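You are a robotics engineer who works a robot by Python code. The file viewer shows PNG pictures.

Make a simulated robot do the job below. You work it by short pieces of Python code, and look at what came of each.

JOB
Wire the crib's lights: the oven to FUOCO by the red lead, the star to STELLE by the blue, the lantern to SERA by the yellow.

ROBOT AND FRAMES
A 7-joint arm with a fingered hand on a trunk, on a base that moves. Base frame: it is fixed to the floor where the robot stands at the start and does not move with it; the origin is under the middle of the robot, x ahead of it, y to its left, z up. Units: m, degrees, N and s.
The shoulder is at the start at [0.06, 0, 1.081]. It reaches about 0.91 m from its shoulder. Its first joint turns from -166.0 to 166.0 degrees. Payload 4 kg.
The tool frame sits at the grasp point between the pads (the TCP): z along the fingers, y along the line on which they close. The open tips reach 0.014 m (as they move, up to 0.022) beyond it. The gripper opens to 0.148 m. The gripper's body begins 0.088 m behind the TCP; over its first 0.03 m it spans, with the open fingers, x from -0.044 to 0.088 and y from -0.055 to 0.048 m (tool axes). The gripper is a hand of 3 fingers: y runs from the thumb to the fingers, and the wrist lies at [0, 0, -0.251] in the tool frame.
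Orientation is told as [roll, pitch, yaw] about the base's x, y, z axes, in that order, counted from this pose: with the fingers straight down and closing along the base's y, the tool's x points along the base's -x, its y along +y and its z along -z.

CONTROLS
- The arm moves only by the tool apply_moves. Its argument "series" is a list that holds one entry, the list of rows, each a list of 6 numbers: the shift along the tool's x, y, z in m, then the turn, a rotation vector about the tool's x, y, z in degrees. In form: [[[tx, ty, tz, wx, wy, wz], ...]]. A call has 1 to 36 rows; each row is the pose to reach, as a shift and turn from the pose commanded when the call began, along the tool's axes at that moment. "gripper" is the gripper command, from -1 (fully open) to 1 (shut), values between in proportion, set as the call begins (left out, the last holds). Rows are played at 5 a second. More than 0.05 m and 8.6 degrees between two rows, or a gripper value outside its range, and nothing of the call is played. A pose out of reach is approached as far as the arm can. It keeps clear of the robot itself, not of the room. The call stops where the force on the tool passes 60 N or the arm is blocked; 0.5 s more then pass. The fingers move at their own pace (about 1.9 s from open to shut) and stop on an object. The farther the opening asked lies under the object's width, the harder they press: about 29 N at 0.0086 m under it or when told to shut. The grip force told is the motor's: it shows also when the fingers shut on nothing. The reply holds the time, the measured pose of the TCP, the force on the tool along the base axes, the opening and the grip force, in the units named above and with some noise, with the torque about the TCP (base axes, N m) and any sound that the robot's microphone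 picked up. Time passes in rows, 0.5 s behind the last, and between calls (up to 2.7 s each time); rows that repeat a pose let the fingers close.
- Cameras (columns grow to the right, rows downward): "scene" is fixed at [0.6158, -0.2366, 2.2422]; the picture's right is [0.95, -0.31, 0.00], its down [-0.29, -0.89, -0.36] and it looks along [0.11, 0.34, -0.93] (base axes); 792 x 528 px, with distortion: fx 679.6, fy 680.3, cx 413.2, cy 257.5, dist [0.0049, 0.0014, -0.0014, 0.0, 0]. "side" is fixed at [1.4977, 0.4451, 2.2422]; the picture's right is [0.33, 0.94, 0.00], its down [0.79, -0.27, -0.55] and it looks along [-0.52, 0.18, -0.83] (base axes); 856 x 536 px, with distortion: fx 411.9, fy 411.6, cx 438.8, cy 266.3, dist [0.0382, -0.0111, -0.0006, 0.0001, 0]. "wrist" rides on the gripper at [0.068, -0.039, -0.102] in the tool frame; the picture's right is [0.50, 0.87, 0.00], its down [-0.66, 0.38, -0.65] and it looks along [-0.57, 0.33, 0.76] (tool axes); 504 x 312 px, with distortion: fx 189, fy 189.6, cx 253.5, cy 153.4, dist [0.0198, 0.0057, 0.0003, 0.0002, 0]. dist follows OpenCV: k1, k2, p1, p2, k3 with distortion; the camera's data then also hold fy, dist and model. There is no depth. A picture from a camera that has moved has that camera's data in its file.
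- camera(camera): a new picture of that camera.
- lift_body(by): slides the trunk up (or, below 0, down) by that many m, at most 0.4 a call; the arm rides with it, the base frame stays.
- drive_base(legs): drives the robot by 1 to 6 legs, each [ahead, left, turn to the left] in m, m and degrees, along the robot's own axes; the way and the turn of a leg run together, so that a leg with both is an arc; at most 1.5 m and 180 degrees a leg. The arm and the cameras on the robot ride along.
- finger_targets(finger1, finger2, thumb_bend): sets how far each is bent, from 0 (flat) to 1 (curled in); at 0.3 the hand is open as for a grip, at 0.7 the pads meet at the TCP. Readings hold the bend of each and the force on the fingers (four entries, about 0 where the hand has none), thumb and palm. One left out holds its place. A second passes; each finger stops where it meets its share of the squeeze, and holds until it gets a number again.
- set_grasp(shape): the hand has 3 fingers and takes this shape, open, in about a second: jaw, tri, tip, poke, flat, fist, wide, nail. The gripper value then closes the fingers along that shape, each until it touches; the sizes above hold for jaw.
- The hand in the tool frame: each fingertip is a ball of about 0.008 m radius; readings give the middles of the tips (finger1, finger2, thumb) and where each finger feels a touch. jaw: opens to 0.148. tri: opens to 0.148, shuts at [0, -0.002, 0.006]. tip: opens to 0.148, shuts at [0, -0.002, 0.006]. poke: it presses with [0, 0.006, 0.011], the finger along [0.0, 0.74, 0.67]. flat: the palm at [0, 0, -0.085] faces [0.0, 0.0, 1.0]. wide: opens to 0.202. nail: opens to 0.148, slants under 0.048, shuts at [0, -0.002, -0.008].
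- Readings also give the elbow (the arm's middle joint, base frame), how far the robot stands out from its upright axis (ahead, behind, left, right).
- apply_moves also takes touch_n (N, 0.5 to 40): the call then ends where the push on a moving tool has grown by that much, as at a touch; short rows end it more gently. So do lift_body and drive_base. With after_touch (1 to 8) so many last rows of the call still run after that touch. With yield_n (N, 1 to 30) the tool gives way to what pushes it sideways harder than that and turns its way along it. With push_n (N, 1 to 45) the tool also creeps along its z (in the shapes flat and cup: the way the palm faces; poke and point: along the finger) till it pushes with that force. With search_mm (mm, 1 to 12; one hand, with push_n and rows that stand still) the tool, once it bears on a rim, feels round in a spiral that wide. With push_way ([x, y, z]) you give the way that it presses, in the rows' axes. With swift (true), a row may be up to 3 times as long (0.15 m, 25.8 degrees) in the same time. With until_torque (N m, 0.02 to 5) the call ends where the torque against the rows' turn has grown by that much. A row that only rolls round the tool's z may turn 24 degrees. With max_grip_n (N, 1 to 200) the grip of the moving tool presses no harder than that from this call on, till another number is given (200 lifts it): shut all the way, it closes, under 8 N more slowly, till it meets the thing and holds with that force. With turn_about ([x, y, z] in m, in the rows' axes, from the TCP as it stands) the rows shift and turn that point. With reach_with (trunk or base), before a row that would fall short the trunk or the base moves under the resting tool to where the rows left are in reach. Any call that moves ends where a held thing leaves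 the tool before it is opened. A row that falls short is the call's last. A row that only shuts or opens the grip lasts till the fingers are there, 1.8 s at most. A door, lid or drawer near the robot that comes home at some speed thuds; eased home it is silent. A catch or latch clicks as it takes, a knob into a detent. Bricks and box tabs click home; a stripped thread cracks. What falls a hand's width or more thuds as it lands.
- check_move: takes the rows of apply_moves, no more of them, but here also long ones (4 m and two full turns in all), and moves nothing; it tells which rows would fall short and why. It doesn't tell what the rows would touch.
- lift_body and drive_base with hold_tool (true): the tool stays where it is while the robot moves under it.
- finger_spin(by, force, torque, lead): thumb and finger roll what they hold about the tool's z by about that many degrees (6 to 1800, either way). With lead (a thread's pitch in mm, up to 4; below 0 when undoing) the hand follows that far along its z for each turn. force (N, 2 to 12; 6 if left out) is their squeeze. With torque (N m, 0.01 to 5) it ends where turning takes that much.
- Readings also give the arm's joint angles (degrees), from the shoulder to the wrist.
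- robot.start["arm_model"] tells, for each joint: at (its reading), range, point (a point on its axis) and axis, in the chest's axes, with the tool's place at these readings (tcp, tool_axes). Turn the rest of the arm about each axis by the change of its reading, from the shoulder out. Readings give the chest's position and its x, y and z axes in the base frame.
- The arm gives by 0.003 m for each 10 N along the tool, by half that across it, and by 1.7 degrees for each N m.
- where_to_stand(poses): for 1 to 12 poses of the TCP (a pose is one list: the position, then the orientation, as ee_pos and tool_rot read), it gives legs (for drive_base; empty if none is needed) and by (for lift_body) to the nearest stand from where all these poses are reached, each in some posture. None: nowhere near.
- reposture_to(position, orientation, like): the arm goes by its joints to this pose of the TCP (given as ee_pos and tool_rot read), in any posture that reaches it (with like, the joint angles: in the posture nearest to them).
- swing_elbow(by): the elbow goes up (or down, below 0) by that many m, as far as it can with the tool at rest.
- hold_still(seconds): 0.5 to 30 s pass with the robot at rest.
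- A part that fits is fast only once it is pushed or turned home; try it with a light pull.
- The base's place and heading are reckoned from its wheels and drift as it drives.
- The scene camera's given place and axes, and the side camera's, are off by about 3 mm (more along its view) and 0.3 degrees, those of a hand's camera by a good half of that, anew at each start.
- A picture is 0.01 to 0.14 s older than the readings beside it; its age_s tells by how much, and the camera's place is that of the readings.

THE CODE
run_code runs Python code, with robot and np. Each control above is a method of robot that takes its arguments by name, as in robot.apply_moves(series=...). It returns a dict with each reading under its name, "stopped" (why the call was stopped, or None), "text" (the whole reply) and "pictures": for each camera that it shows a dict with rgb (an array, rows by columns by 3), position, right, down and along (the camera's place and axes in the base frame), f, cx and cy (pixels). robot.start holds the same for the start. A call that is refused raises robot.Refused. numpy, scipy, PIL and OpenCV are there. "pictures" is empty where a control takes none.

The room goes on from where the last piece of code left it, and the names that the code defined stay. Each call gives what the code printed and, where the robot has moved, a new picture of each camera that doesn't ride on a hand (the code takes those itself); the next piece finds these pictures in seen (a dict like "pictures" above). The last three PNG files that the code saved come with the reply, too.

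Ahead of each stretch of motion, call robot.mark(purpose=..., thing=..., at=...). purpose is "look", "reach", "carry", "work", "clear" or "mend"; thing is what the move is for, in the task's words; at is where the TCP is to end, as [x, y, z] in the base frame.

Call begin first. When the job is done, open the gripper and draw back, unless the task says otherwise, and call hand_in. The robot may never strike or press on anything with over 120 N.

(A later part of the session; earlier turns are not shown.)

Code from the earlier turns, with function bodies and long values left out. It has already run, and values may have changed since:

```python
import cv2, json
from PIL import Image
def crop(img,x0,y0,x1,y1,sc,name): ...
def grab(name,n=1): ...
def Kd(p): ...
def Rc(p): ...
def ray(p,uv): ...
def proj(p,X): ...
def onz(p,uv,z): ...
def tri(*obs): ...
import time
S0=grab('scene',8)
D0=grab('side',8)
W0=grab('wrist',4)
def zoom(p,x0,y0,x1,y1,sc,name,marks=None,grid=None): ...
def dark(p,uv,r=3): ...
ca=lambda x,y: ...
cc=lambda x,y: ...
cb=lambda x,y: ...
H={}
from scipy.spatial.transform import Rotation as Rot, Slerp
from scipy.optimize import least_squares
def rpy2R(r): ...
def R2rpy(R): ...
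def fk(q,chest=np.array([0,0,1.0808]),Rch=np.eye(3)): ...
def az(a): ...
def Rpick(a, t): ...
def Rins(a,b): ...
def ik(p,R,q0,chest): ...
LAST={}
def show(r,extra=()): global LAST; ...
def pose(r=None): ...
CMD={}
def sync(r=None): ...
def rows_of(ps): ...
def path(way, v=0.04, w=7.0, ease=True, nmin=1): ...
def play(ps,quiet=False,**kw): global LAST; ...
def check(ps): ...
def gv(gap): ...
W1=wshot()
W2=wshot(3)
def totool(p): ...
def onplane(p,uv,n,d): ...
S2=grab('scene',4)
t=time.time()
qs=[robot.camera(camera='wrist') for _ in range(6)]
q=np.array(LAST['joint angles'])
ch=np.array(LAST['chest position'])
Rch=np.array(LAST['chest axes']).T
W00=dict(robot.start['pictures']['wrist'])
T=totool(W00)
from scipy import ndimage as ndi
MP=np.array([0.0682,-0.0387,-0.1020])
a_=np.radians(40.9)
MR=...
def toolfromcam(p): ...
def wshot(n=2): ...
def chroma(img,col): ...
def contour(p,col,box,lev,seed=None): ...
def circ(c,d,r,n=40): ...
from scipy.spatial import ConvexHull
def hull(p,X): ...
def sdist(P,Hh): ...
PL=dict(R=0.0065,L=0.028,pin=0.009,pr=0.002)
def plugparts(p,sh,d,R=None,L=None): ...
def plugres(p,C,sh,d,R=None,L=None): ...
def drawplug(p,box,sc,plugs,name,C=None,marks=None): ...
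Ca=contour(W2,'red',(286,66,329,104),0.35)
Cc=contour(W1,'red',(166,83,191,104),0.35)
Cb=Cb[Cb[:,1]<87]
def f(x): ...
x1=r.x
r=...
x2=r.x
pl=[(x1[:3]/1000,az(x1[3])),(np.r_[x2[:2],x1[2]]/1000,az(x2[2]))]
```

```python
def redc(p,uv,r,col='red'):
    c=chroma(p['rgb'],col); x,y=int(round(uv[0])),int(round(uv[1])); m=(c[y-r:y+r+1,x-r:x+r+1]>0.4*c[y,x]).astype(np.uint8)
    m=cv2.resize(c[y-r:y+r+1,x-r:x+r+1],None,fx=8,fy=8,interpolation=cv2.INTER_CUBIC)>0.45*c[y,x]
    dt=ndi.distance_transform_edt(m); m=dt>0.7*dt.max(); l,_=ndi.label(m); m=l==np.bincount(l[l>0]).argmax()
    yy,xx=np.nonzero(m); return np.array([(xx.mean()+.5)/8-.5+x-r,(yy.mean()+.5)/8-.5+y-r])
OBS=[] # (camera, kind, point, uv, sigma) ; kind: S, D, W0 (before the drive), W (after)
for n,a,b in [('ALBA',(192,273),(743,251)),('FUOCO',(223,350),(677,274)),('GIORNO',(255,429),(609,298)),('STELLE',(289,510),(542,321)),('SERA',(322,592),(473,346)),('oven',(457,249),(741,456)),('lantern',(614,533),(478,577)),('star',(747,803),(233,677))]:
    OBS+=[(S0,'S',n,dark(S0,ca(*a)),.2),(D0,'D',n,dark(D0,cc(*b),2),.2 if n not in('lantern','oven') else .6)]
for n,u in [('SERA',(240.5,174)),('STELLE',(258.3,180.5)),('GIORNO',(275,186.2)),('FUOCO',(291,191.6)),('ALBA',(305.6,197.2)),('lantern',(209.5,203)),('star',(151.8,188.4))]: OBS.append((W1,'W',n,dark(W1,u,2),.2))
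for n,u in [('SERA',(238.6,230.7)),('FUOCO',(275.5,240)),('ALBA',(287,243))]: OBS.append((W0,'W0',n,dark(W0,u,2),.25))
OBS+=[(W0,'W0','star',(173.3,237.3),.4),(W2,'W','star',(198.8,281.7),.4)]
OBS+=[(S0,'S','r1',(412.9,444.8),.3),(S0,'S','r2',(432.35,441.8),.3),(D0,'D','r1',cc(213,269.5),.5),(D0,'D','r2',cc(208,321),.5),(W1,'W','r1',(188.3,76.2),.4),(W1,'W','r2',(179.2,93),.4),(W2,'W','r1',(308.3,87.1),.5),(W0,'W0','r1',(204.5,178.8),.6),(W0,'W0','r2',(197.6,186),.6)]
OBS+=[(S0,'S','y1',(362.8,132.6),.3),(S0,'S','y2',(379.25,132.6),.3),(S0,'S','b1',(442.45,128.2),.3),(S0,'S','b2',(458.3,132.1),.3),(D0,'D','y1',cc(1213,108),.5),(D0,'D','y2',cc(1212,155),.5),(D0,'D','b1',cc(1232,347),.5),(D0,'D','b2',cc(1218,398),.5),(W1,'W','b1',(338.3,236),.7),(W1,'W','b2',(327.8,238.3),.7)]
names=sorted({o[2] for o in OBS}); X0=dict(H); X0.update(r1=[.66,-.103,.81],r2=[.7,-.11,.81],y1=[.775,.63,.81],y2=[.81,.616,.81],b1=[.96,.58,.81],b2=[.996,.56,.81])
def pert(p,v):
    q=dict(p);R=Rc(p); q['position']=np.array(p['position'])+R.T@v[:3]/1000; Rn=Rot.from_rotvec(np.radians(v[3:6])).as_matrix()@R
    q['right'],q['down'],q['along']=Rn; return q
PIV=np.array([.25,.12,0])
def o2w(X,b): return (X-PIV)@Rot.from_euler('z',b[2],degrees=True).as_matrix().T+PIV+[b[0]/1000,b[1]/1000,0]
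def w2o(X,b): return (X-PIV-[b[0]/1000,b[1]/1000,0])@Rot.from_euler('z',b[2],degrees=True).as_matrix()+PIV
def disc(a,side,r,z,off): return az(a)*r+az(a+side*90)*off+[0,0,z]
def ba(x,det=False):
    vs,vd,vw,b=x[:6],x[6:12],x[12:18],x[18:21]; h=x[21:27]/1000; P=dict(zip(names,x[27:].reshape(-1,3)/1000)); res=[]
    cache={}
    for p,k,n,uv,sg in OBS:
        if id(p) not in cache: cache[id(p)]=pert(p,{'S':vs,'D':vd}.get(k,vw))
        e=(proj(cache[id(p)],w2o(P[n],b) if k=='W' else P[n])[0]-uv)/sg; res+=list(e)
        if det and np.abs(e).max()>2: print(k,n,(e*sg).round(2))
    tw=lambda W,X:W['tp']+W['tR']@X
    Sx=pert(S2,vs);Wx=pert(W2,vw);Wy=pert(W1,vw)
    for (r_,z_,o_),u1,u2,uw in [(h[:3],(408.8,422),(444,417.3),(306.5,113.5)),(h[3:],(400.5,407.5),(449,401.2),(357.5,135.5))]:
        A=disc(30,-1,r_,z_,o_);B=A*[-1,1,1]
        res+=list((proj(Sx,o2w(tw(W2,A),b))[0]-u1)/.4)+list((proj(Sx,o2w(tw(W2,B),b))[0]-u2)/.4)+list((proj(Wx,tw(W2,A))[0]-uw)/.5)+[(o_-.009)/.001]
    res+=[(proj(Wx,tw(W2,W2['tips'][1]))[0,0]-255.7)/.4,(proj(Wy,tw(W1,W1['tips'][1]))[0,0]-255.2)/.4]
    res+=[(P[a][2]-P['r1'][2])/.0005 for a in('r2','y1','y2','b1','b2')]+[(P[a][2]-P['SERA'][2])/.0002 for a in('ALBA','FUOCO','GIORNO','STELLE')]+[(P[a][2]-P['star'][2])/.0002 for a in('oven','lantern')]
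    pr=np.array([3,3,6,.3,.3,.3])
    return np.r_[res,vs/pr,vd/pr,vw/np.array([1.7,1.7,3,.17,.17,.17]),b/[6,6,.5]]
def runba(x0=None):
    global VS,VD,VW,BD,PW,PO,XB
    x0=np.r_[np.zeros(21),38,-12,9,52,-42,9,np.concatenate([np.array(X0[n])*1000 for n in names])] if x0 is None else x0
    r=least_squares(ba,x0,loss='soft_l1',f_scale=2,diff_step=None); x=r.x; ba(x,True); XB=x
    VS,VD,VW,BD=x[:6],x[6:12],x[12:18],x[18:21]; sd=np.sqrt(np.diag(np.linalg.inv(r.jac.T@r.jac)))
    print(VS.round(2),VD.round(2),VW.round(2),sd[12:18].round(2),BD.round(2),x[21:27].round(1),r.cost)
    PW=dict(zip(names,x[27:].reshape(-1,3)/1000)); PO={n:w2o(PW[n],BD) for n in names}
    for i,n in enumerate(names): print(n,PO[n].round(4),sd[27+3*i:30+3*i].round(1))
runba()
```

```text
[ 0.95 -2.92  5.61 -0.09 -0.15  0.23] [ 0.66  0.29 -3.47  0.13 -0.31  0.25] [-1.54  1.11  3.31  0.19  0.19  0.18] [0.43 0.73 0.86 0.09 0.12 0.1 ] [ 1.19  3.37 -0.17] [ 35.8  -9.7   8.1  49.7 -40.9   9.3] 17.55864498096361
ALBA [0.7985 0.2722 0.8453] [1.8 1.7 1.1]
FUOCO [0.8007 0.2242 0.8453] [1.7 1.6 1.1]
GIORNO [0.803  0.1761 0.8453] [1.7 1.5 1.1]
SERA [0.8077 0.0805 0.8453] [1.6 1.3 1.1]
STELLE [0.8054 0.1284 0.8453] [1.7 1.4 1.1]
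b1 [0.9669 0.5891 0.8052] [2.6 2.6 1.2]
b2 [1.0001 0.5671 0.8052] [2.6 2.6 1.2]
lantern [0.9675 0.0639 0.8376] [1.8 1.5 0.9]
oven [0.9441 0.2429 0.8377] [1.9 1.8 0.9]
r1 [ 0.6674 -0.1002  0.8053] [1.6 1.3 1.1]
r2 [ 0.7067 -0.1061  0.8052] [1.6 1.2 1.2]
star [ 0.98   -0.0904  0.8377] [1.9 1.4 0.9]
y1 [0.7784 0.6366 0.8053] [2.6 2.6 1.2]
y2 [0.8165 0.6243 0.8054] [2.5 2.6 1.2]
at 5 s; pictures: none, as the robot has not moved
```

```python
def wcor(p):
    q=pert(p,VW); return q
def wshot(n=2):
    ps=[robot.camera(camera='wrist')['pictures']['wrist'] for _ in range(n)]
    p=dict(ps[-1]); p['rgb']=np.mean([q['rgb'].astype(float) for q in ps],0).round().astype(np.uint8)
    p['tp'],p['tR']=toolfromcam(p); p['tips']=np.array(LAST['fingertips']); p['ee']=pose()
    q=wcor(p); q['raw']=p; return q
W1c,W2c=wcor(W1),wcor(W2)
r=least_squares(f if False else (lambda x: np.r_[plugres(W2c,Ca,x[:3]/1000,az(x[3]),x[4]/1000,x[5]/1000),plugres(W1c,Cb[Cb[:,0]>184],x[:3]/1000,az(x[3]),x[4]/1000,x[5]/1000)]),[664,-114,805,-101,6.5,28],loss='soft_l1',f_scale=0.4,diff_step=1e-5); print(r.x.round(2),np.std(r.fun))
PINCH=np.array([0,0.0087,0.0047])
def graspP(c,a,t,back=0.0085,z=0.807):
    R=Rpick(a,t); m=np.array(c)-az(a)*back; m[2]=z; return m-R@PINCH,R
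g,Rg=graspP(PO['r2'],-100,45)
r=play(path([(g+[0,0,0.018],Rg)],v=0.015,w=3))
W3=wshot(3); print(W3['tp'].round(4),R2rpy(W3['tR']).round(2),(g+[0,0,.018]).round(4))
PL['R']=0.0063;PL['L']=0.028
tips=W3['tp']+W3['tips']@W3['tR'].T
drawplug(W3,(180,30,360,200),6,[(PO[k]+az(-100)*0.014,az(-100)) for k in('r1','r2')],'a.png',marks=proj(W3,tips))
```

```text
[ 666.38 -115.89  801.23  -98.61    6.44   28.6 ] 0.35723148138751204
stopped: None | clock: 6.1 | ee_pos: [0.7066, -0.0993, 0.8349] | tool_rot: [-44.9, -0.2, -10.1] | wrist_force: [0.1, -0.1, 0.1] | moment: [-0.03, -0.03, 0.03] | finger_gap: 0.0301 | finger_force: 0.1 | bend: [0.62, 0.62, 0.62] | finger forces: [0.1, 0.0, 0.0, 0.0, 0.0, 0.1] | fingertips: [[0.0193, 0.0117, 0.0056], [-0.0206, 0.0108, 0.0059], [0.0003, -0.0233, 0.006]] | joint angles: [-24.1, 53.5, -38.0, 110.3, -28.2, 32.8, -57.2]
  + joints allow a turn about the tool's z of [310.0, -140.0]
[ 0.7075 -0.0986  0.8337] [-45.07  -0.24 -10.11] [ 0.7077 -0.1006  0.8345]
at 6 s; pictures: scene, side, a.png
```

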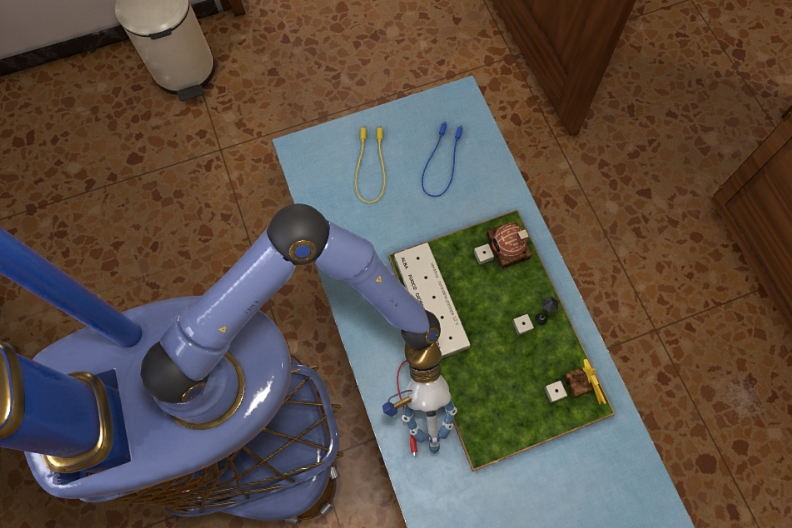

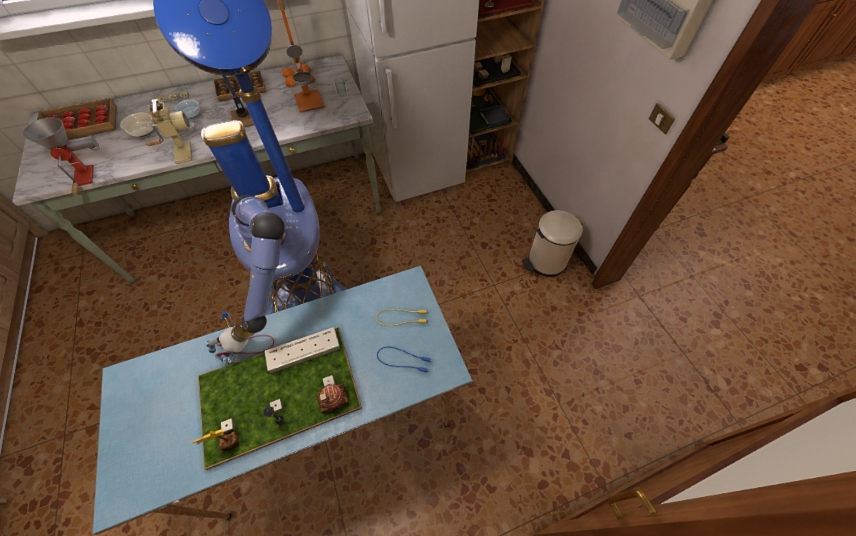

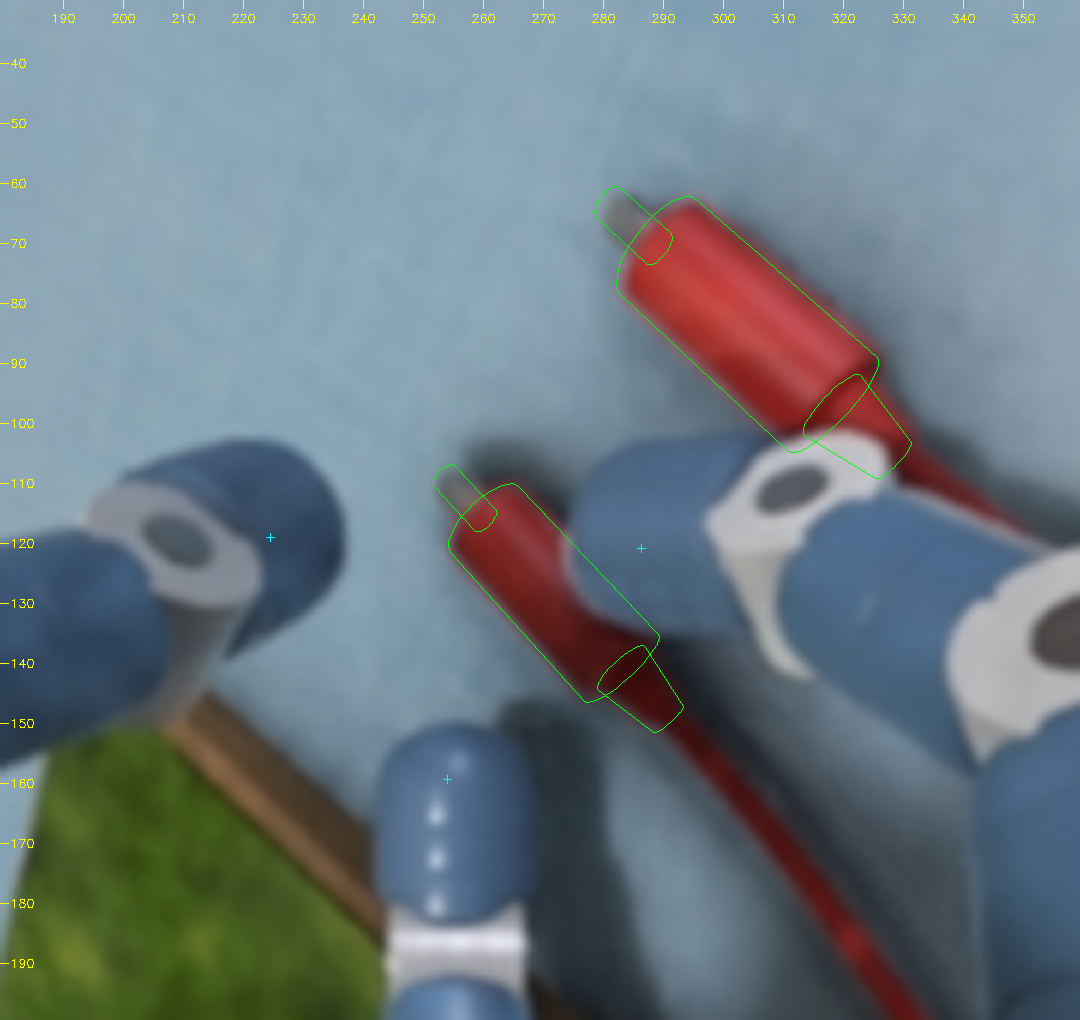

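```python
def csync(W=None):
    p=W or robot.camera(camera='wrist')['pictures']['wrist']
    CMD['p'],CMD['R']=(p['tp'],p['tR']) if 'tp' in p else toolfromcam(p)
csync(W3)
g,Rg=graspP(PO['r2']+[0.0005,-0.0005,0],-100,45)
zs=[0.014,0.010,0.007,0.005]+list(np.arange(0.0038,-0.009,-0.0012))
r=play([(g+[0,0,z],Rg) for z in zs],gripper=gv(0.024),touch_n=3)
W4=wshot(3); print(W4['tp'].round(4),R2rpy(W4['tR']).round(2),g.round(4))
tips=W4['tp']+W4['tips']@W4['tR'].T; print(tips.round(4))
drawplug(W4,(180,30,360,200),6,[(PO[k]+az(-100)*0.014,az(-100)) for k in('r1','r2')],'a.png',marks=proj(W4,tips))
```

```text
stopped: stopped in row 9: the force on the tool changed by as much as was asked; the commanded pose now lies on the row's line, as far along as the tool got | clock: 8.5 | ee_pos: [0.7082, -0.1026, 0.8197] | tool_rot: [-44.9, -0.2, -10.1] | wrist_force: [0.3, -0.3, 2.2] | moment: [-0.05, -0.01, -0.02] | finger_gap: 0.0235 | finger_force: 0.1 | bend: [0.64, 0.64, 0.64] | finger forces: [1.2, 1.3, 0.1, 0.0, 0.0, 0.0] | fingertips: [[0.0172, 0.009, 0.0064], [-0.0175, 0.0099, 0.0065], [-0.0005, -0.0204, 0.0056]] | joint angles: [-23.3, 55.9, -37.4, 109.5, -28.1, 31.4, -56.2]
  + touch [[0.0145, 0.0128, 0.0152], [-0.0133, 0.0133, 0.0148], None]
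  + joints allow a turn about the tool's z of [300.0, -140.0]
  + stopped in row 9 the force on the tool changed by as much as was asked; the commanded pose now lies on the row's line, as far along as the tool got
[ 0.7096 -0.1013  0.819 ] [-45.1   -0.18 -10.14] [ 0.7082 -0.1011  0.8165]
[[ 0.6931 -0.0965  0.8081]
 [ 0.7273 -0.102   0.8075]
 [ 0.7069 -0.1195  0.8295]]
at 8 s; pictures: scene, side, a.png
```

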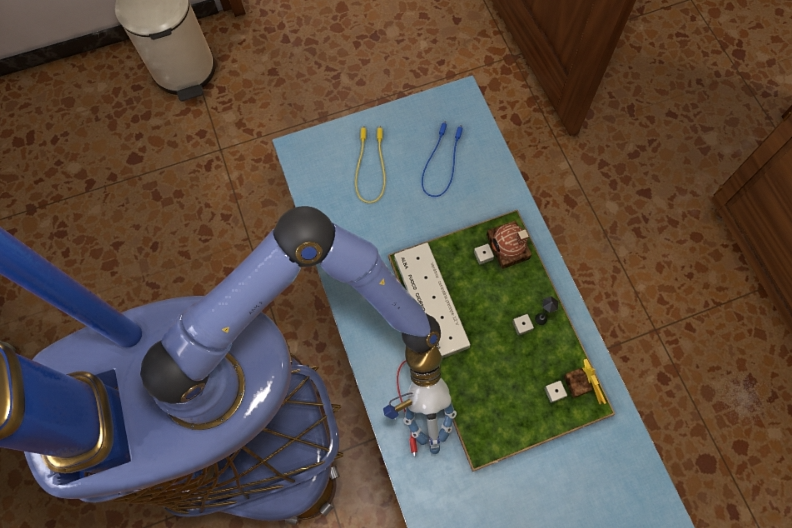

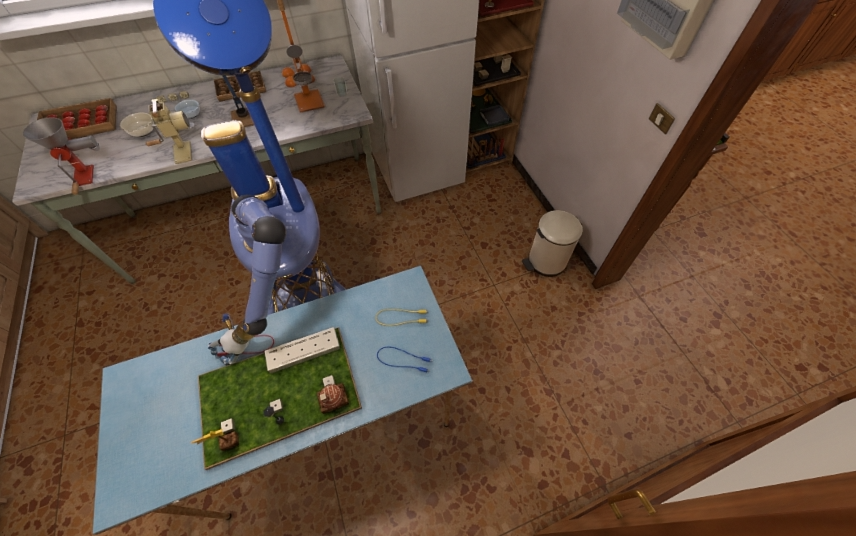

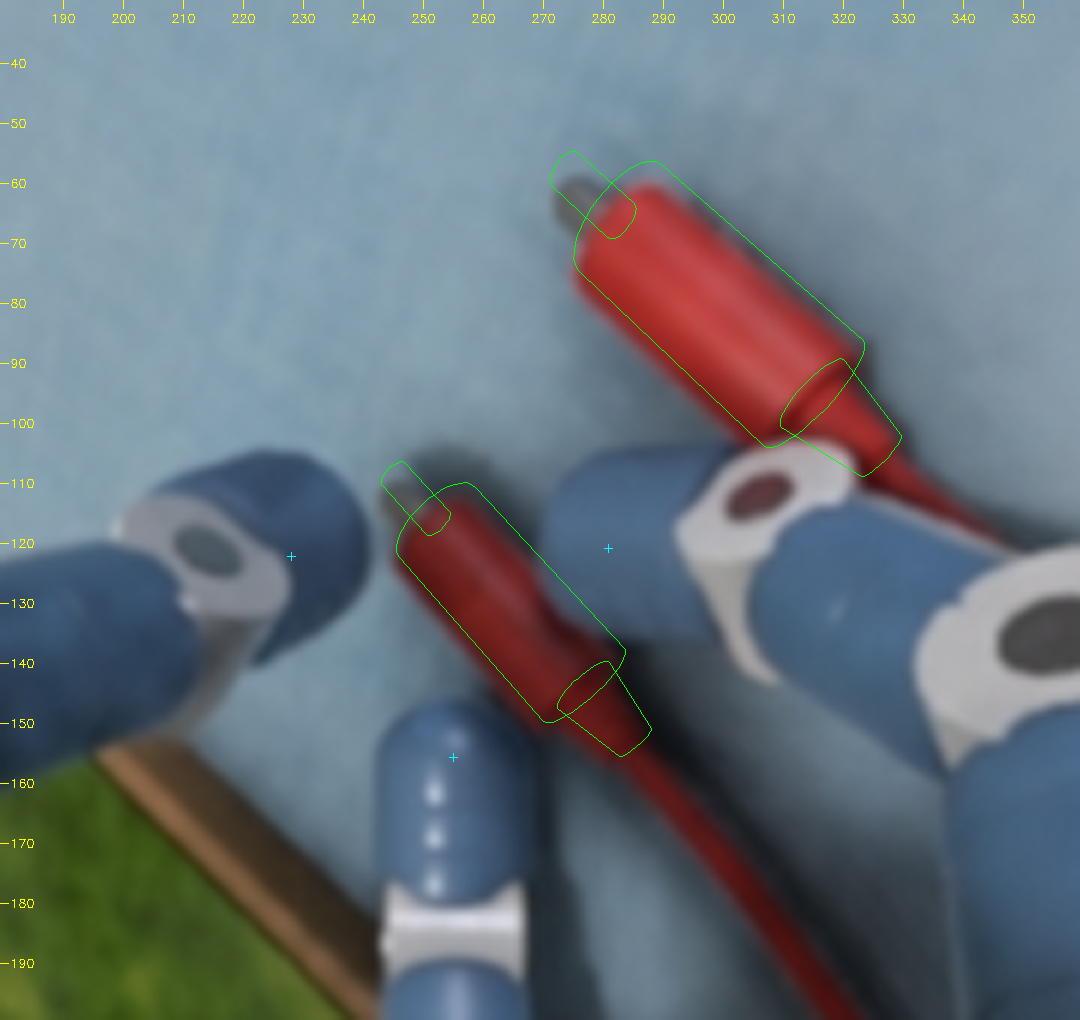

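```python
csync(W4)
r=play([(CMD['p']+[-0.0006,0,-0.0012],CMD['R'])])
r=robot.finger_targets(finger1=0.74,finger2=0.74,thumb_bend=0.675); show(r)
W5=wshot(3); print(W5['tp'].round(4),R2rpy(W5['tR']).round(2))
tips=W5['tp']+W5['tips']@W5['tR'].T; print(tips.round(4))
drawplug(W5,(200,70,330,190),8,[(PO[k]+az(-100)*0.014,az(-100)) for k in('r2',)],'a.png',marks=proj(W5,tips))
```

```text
stopped: None | clock: 9.1 | ee_pos: [0.7082, -0.1024, 0.8198] | tool_rot: [-45.0, 0.2, -10.2] | wrist_force: [0.4, -0.6, 4.4] | moment: [-0.04, -0.02, 0.02] | finger_gap: 0.0234 | finger_force: 0.2 | bend: [0.64, 0.64, 0.64] | finger forces: [1.8, 2.4, 0.1, 0.0, 0.0, 0.0] | fingertips: [[0.0172, 0.009, 0.0064], [-0.0175, 0.0099, 0.0065], [-0.0005, -0.0204, 0.0056]] | joint angles: [-23.0, 55.8, -37.1, 109.2, -28.1, 31.9, -56.7]
  + touch [[0.0131, 0.0136, 0.0148], [-0.0131, 0.0117, 0.0146], None]
  + joints allow a turn about the tool's z of [300.0, -140.0]
stopped: None | clock: 10.0 | ee_pos: [0.7086, -0.1007, 0.818] | tool_rot: [-44.9, 0.3, -10.1] | wrist_force: [1.1, -0.2, 0.8] | moment: [0.01, -0.02, 0.01] | finger_gap: 0.0071 | finger_force: 3.5 | bend: [0.67, 0.67, 0.67] | finger forces: [3.8, 3.9, 0.1, 0.0, 0.0, 0.1] | fingertips: [[0.0127, 0.005, 0.0056], [-0.0124, 0.0043, 0.0055], [0.0001, -0.0129, 0.0064]] | joint angles: [-23.0, 55.9, -37.1, 109.2, -28.0, 31.8, -56.7]
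  + mean force [0.07, -0.12, 1.12]
  + touch [[0.0065, 0.0059, 0.0074], [-0.006, 0.0064, 0.0071], None]
[ 0.708  -0.1012  0.8168] [-44.93   0.36 -10.15]
[[ 0.6953 -0.0994  0.8094]
 [ 0.72   -0.1043  0.8098]
 [ 0.7055 -0.1147  0.8214]]
at 10 s; pictures: scene, side, a.png
```

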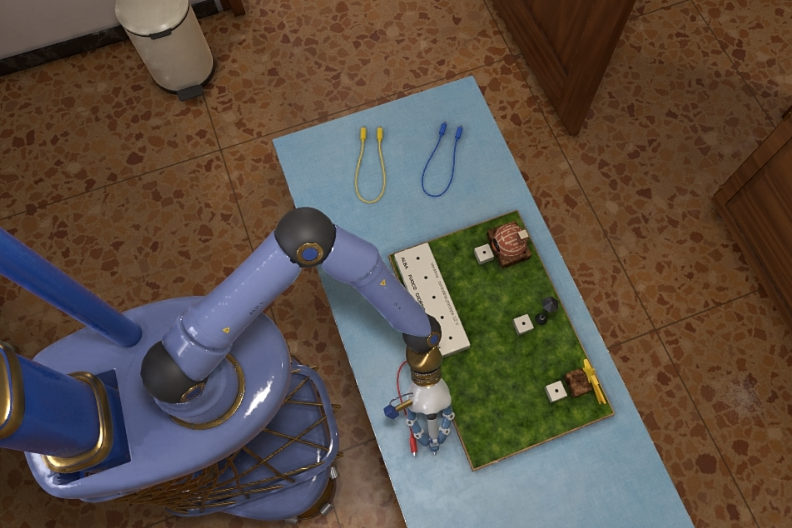

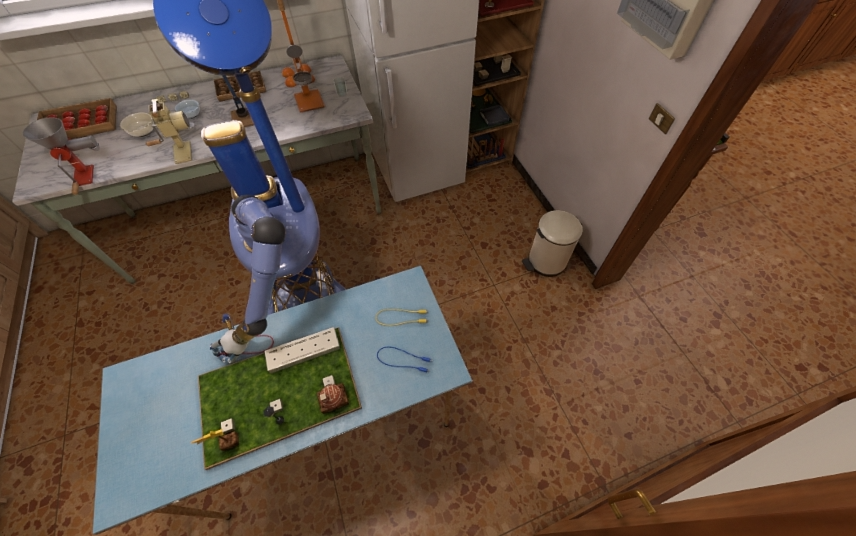

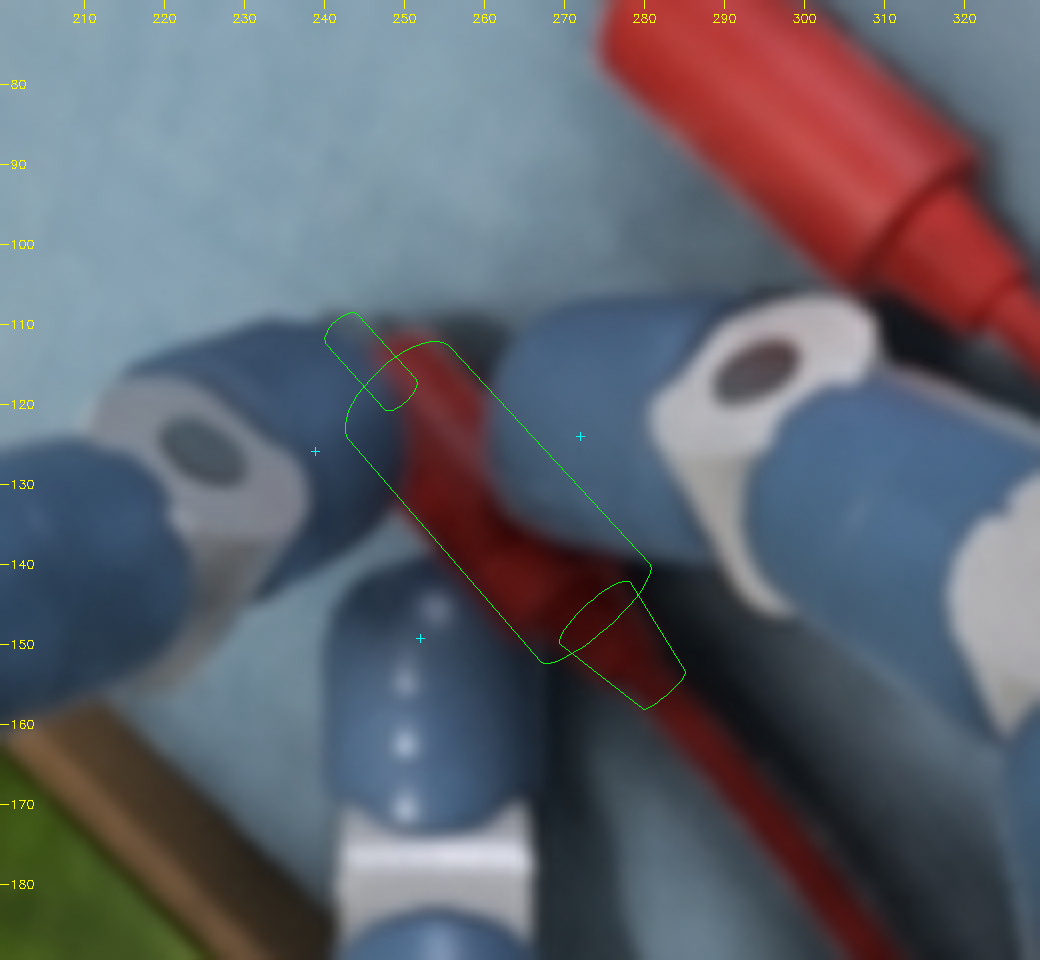

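```python
r=robot.finger_targets(finger1=0.80,finger2=0.80); show(r)
W5=wshot(3); print(W5['tp'].round(4),R2rpy(W5['tR']).round(2))
tips=W5['tp']+W5['tips']@W5['tR'].T; print(tips.round(4))
drawplug(W5,(200,70,330,190),8,[(PO[k]+az(-100)*0.014,az(-100)) for k in('r2',)],'a.png',marks=proj(W5,tips))
```

```text
stopped: None | clock: 11.3 | ee_pos: [0.7086, -0.1007, 0.818] | tool_rot: [-44.9, 0.3, -10.1] | wrist_force: [0.4, -0.4, -0.8] | moment: [0.02, -0.01, 0.0] | finger_gap: 0.0038 | finger_force: 9.6 | bend: [0.69, 0.69, 0.68] | finger forces: [9.0, 8.7, 0.1, 0.1, 1.4, 0.1] | fingertips: [[0.0111, 0.0006, 0.0047], [-0.0109, 0.0013, 0.0047], [0.0008, -0.014, 0.0066]] | joint angles: [-23.0, 55.9, -37.1, 109.2, -28.0, 31.8, -56.7]
  + mean force [-0.07, 0.21, 0.05]
  + touch [[0.0066, 0.0024, 0.0056], [-0.0062, 0.0031, 0.0061], [0.001, -0.0091, 0.0111]]
[ 0.708  -0.1013  0.8168] [-44.93   0.36 -10.15]
[[ 0.6965 -0.1021  0.8132]
 [ 0.7182 -0.1055  0.8125]
 [ 0.7046 -0.1155  0.8221]]
at 11 s; pictures: scene, side, a.png
```

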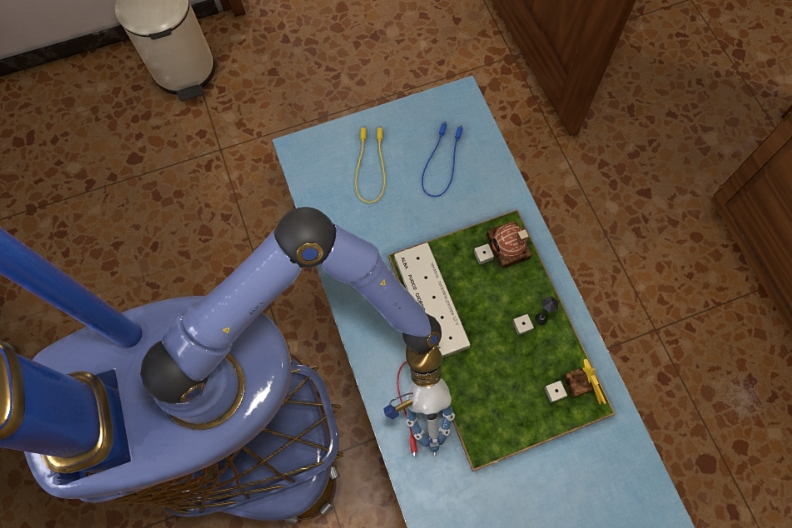

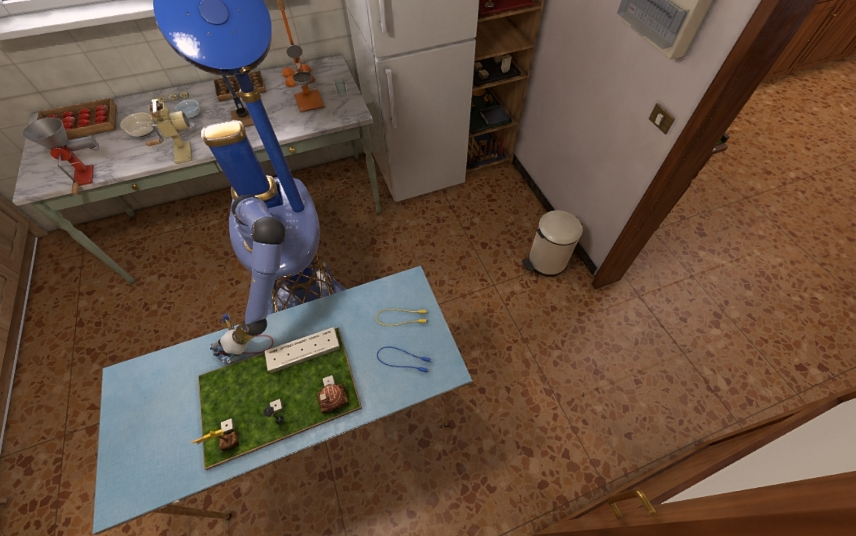

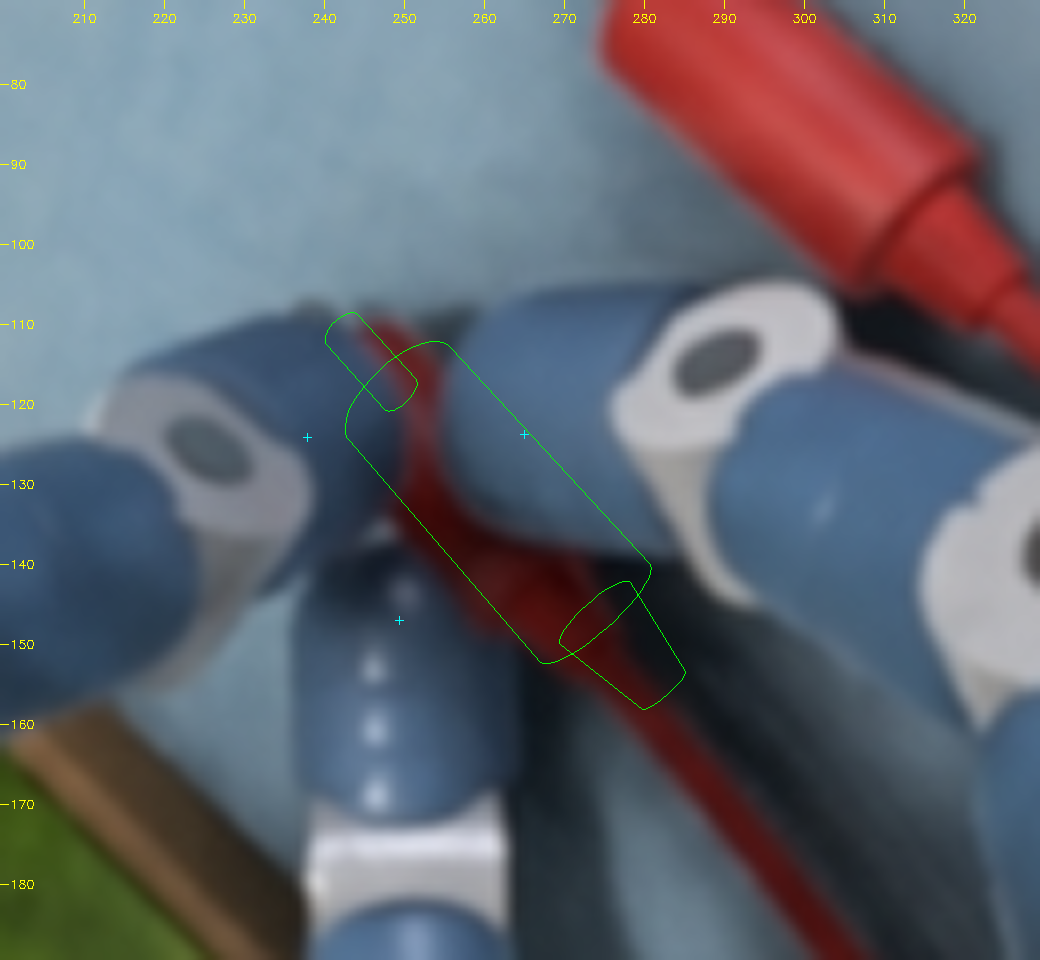

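```python
csync(W5)
robot.mark(purpose='carry',thing='red lead, first plug to FUOCO',at=[0.80,0.224,0.87])
r=play(path([(CMD['p']+[0,0.002,0.03],CMD['R'])],v=0.01))
W6=wshot(4); print(W6['tp'].round(4),R2rpy(W6['tR']).round(2))
tips=W6['tp']+W6['tips']@W6['tR'].T
zoom(W6,200,80,330,190,8,'a.png',marks=proj(W6,tips),grid=10)
def sshot(n=3): return pert(grab('scene',n),VS),pert(grab('side',n),VD)
def odo(p):
    # a fixed camera told in the wheel-reckoned frame
    q=dict(p); Rz=Rot.from_euler('z',BD[2],degrees=True).as_matrix(); q['position']=w2o(np.array(p['position']),BD)
    for k in('right','down','along'): q[k]=np.array(p[k])@Rz
    return q
def fshot(n=3): a,b=sshot(n); return odo(a),odo(b)
S6,D6=fshot(3)
def around(p,X,r): u=proj(p,X)[0]; x,y=int(u[0]),int(u[1]); return (max(0,x-r),max(0,y-r),x+r,y+r)
zoom(S6,*around(S6,W6['tp'],30),14,'b.png',marks=proj(S6,tips),grid=10); zoom(D6,*around(D6,W6['tp'],22),20,'c.png',marks=proj(D6,tips),grid=10)
```

```text
stopped: None | clock: 12.6 | ee_pos: [0.7079, -0.1005, 0.8494] | tool_rot: [-44.9, 0.3, -10.1] | wrist_force: [-0.2, 0.5, -0.4] | moment: [-0.01, 0.02, -0.01] | finger_gap: 0.0032 | finger_force: 10.2 | bend: [0.69, 0.69, 0.67] | finger forces: [9.6, 9.2, 0.0, 0.0, 1.3, 0.0] | fingertips: [[0.0111, 0.0006, 0.0047], [-0.0109, 0.0013, 0.0047], [0.0008, -0.0138, 0.0051]] | joint angles: [-23.7, 51.3, -37.9, 110.3, -28.9, 34.5, -58.5]
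  + touch [[0.006, 0.0021, 0.0066], [-0.0059, 0.0036, 0.0054], [0.0004, -0.0075, 0.0102]]
  + joints allow a turn about the tool's z of [310.0, -140.0]
[ 0.7087 -0.0993  0.8472] [-44.91   0.4  -10.08]
at 13 s; pictures: scene, side, a.png, b.png, c.png
```

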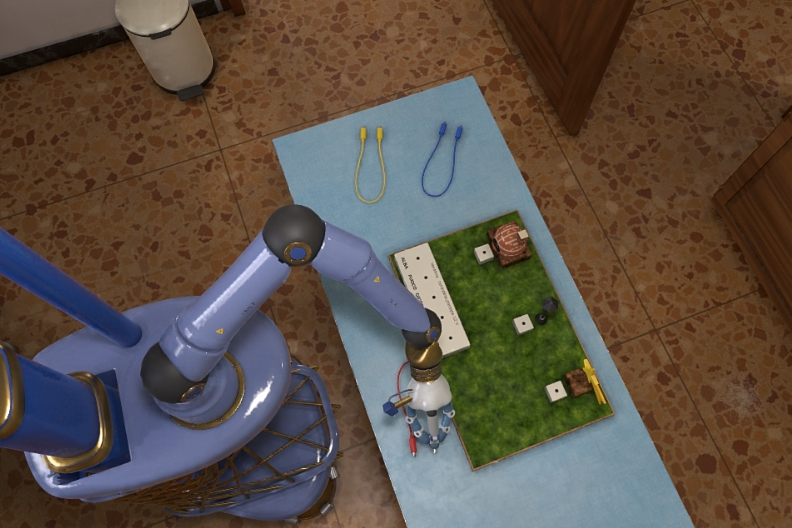

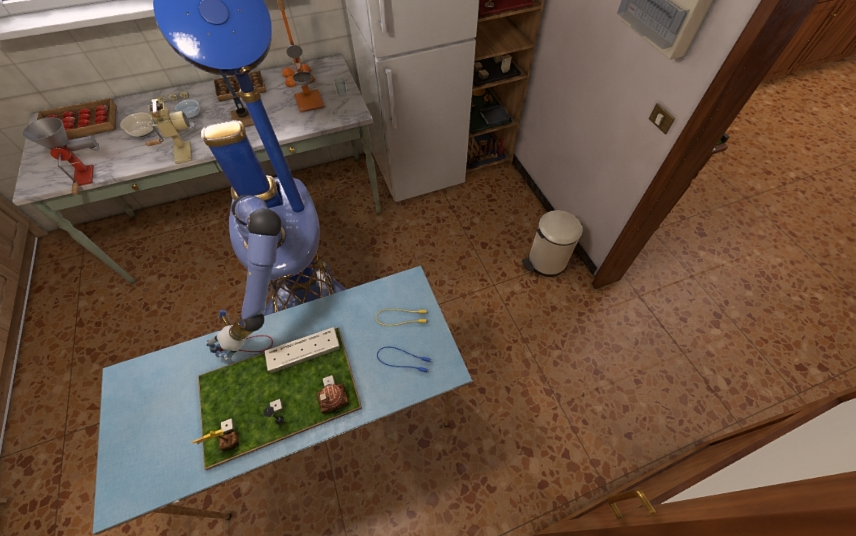

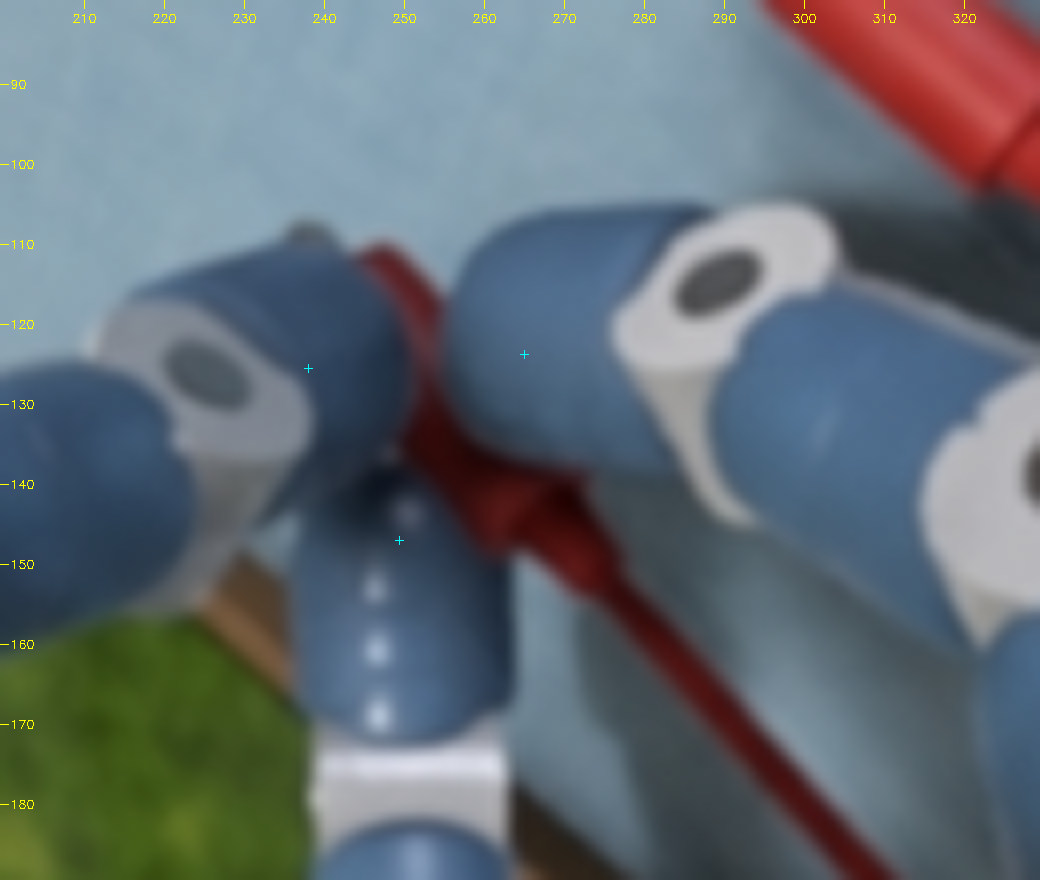

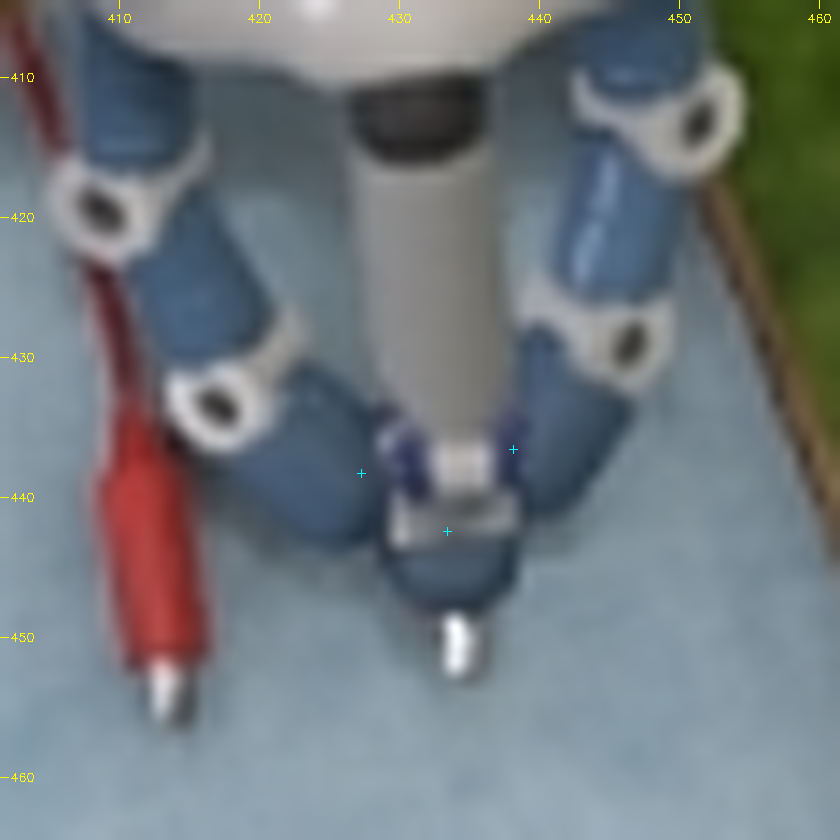

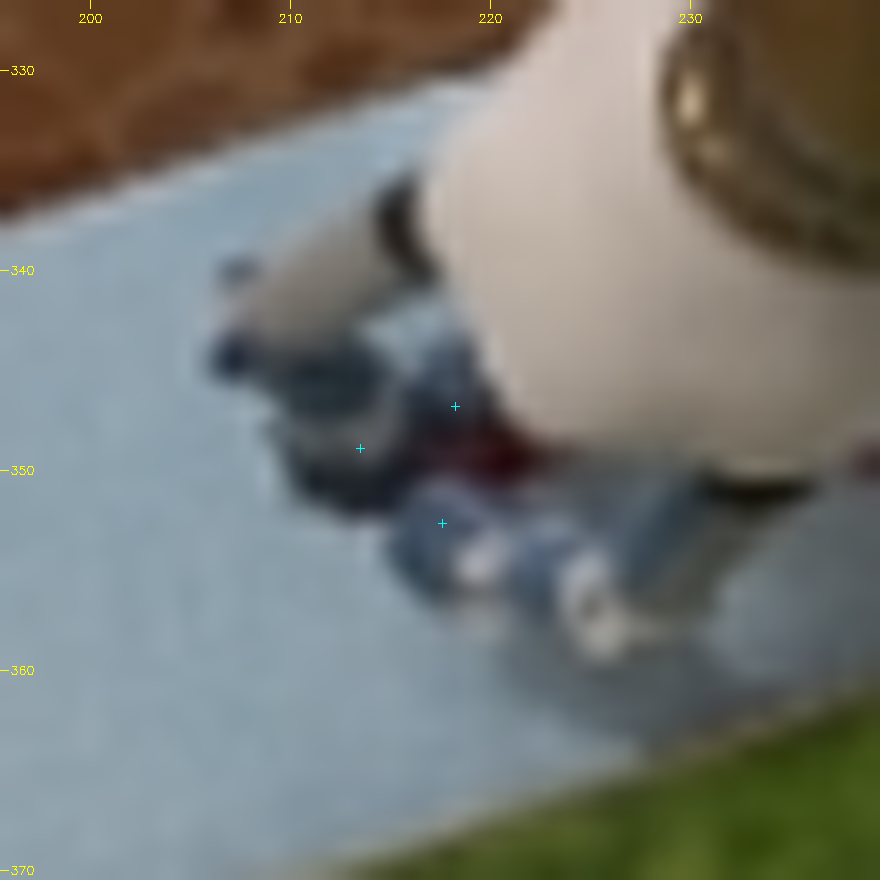

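```python
def dirT(b,g): 
    b,g=np.radians([b,g]); return np.array([np.sin(g),-np.sin(b)*np.cos(g),np.cos(b)*np.cos(g)])
def inbox(C,boxes): 
    m=np.zeros(len(C),bool)
    for x0,y0,x1,y1 in boxes: m|=(C[:,0]>=x0)&(C[:,0]<=x1)&(C[:,1]>=y0)&(C[:,1]<=y1)
    return C[m]
def fitheld(W,C,touch,pins=(),x0=None,extra=None):
    # plug pose in the tool frame from its outline in the wrist picture, the touches and seen pin tips
    T=totool(W); tc=[np.array(t) for t in touch if t is not None]
    def f(x):
        sh=x[:3]/1000; d=dirT(x[3],x[4]); res=list(plugres(T,C,sh,d)/0.5/np.sqrt(max(1,len(C)/12)))
        for t in tc: res.append((np.linalg.norm(np.cross(t-sh,d))-0.0062)/0.0008)
        res.append((np.cross(d,np.cross((tc[0]+tc[1])/2-sh,d))[0])/0.0005)
        res.append(x[4]/6)
        for p,uv,sg in pins: res+=list((proj(p,W['tp']+W['tR']@(sh+d*(PL['pin']-0.001)))[0]-uv)/sg)
        if extra: res+=list(extra(sh,d))
        return np.array(res)
    r=least_squares(f,x0 if x0 is not None else [0,-11,22,43,0],loss='soft_l1',f_scale=1.5); x=r.x
    sd=np.sqrt(np.diag(np.linalg.inv(r.jac.T@r.jac))); sh=x[:3]/1000; d=dirT(x[3],x[4])
    print('fit',x.round(1),'sd',sd.round(1),'cost',round(r.cost,1),'touch from shoulder',[round(float((sh-t)@d*1000),1) for t in tc],'pin tip',((sh+d*PL['pin'])*1000).round(1))
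    return sh,d,x
C6=contour(W6,'red',(235,100,285,160),0.35)
C6s=inbox(C6,[(245.5,105,253.5,116),(254,141.5,262,151),(264,147,273,156),(273,141,279,151)])
sh6,d6,x6=fitheld(W6,C6s,LAST['touch'],pins=[(W6,(238,110),.7),(S6,(434.1,452.3),.4)])
drawplug(totool(W6),(215,90,305,175),11,[(sh6,d6)],'a.png',C6s)
r=robot.finger_targets(thumb_bend=0.688); show(r)
W7=wshot(4); S7,D7=fshot(3); tips=W7['tp']+W7['tips']@W7['tR'].T
drawplug(totool(W7),(215,90,305,175),11,[(sh6,d6)],'b.png')
zoom(S7,*around(S7,W7['tp'],30),14,'c.png',marks=proj(S7,tips),grid=10)
```

```text
fit [-2.4 -9.  23.6 37.7 -6.7] sd [0.4 0.5 0.6 1.6 1. ] cost 27.0 touch from shoulder [21.0, 21.5, 11.7] pin tip [ -3.4 -14.5  30.6]
stopped: None | clock: 13.5 | ee_pos: [0.7079, -0.1006, 0.8491] | tool_rot: [-44.9, 0.3, -10.1] | wrist_force: [-1.0, 0.5, 0.3] | moment: [-0.01, 0.01, 0.05] | finger_gap: 0.0023 | finger_force: 10.6 | bend: [0.69, 0.69, 0.69] | finger forces: [9.6, 9.3, 0.1, 0.0, 2.6, 0.0] | fingertips: [[0.0106, 0.0024, 0.0051], [-0.0104, 0.0024, 0.0053], [0.0, -0.0115, 0.0066]] | joint angles: [-23.7, 51.4, -37.9, 110.3, -28.9, 34.5, -58.4]
  + mean force [0.37, -0.18, -0.17]
  + touch [[0.0068, 0.0035, 0.0064], [-0.0055, 0.0033, 0.0056], [-0.0004, -0.005, 0.0111]]
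at 14 s; pictures: scene, side, a.png, b.png, c.png
```

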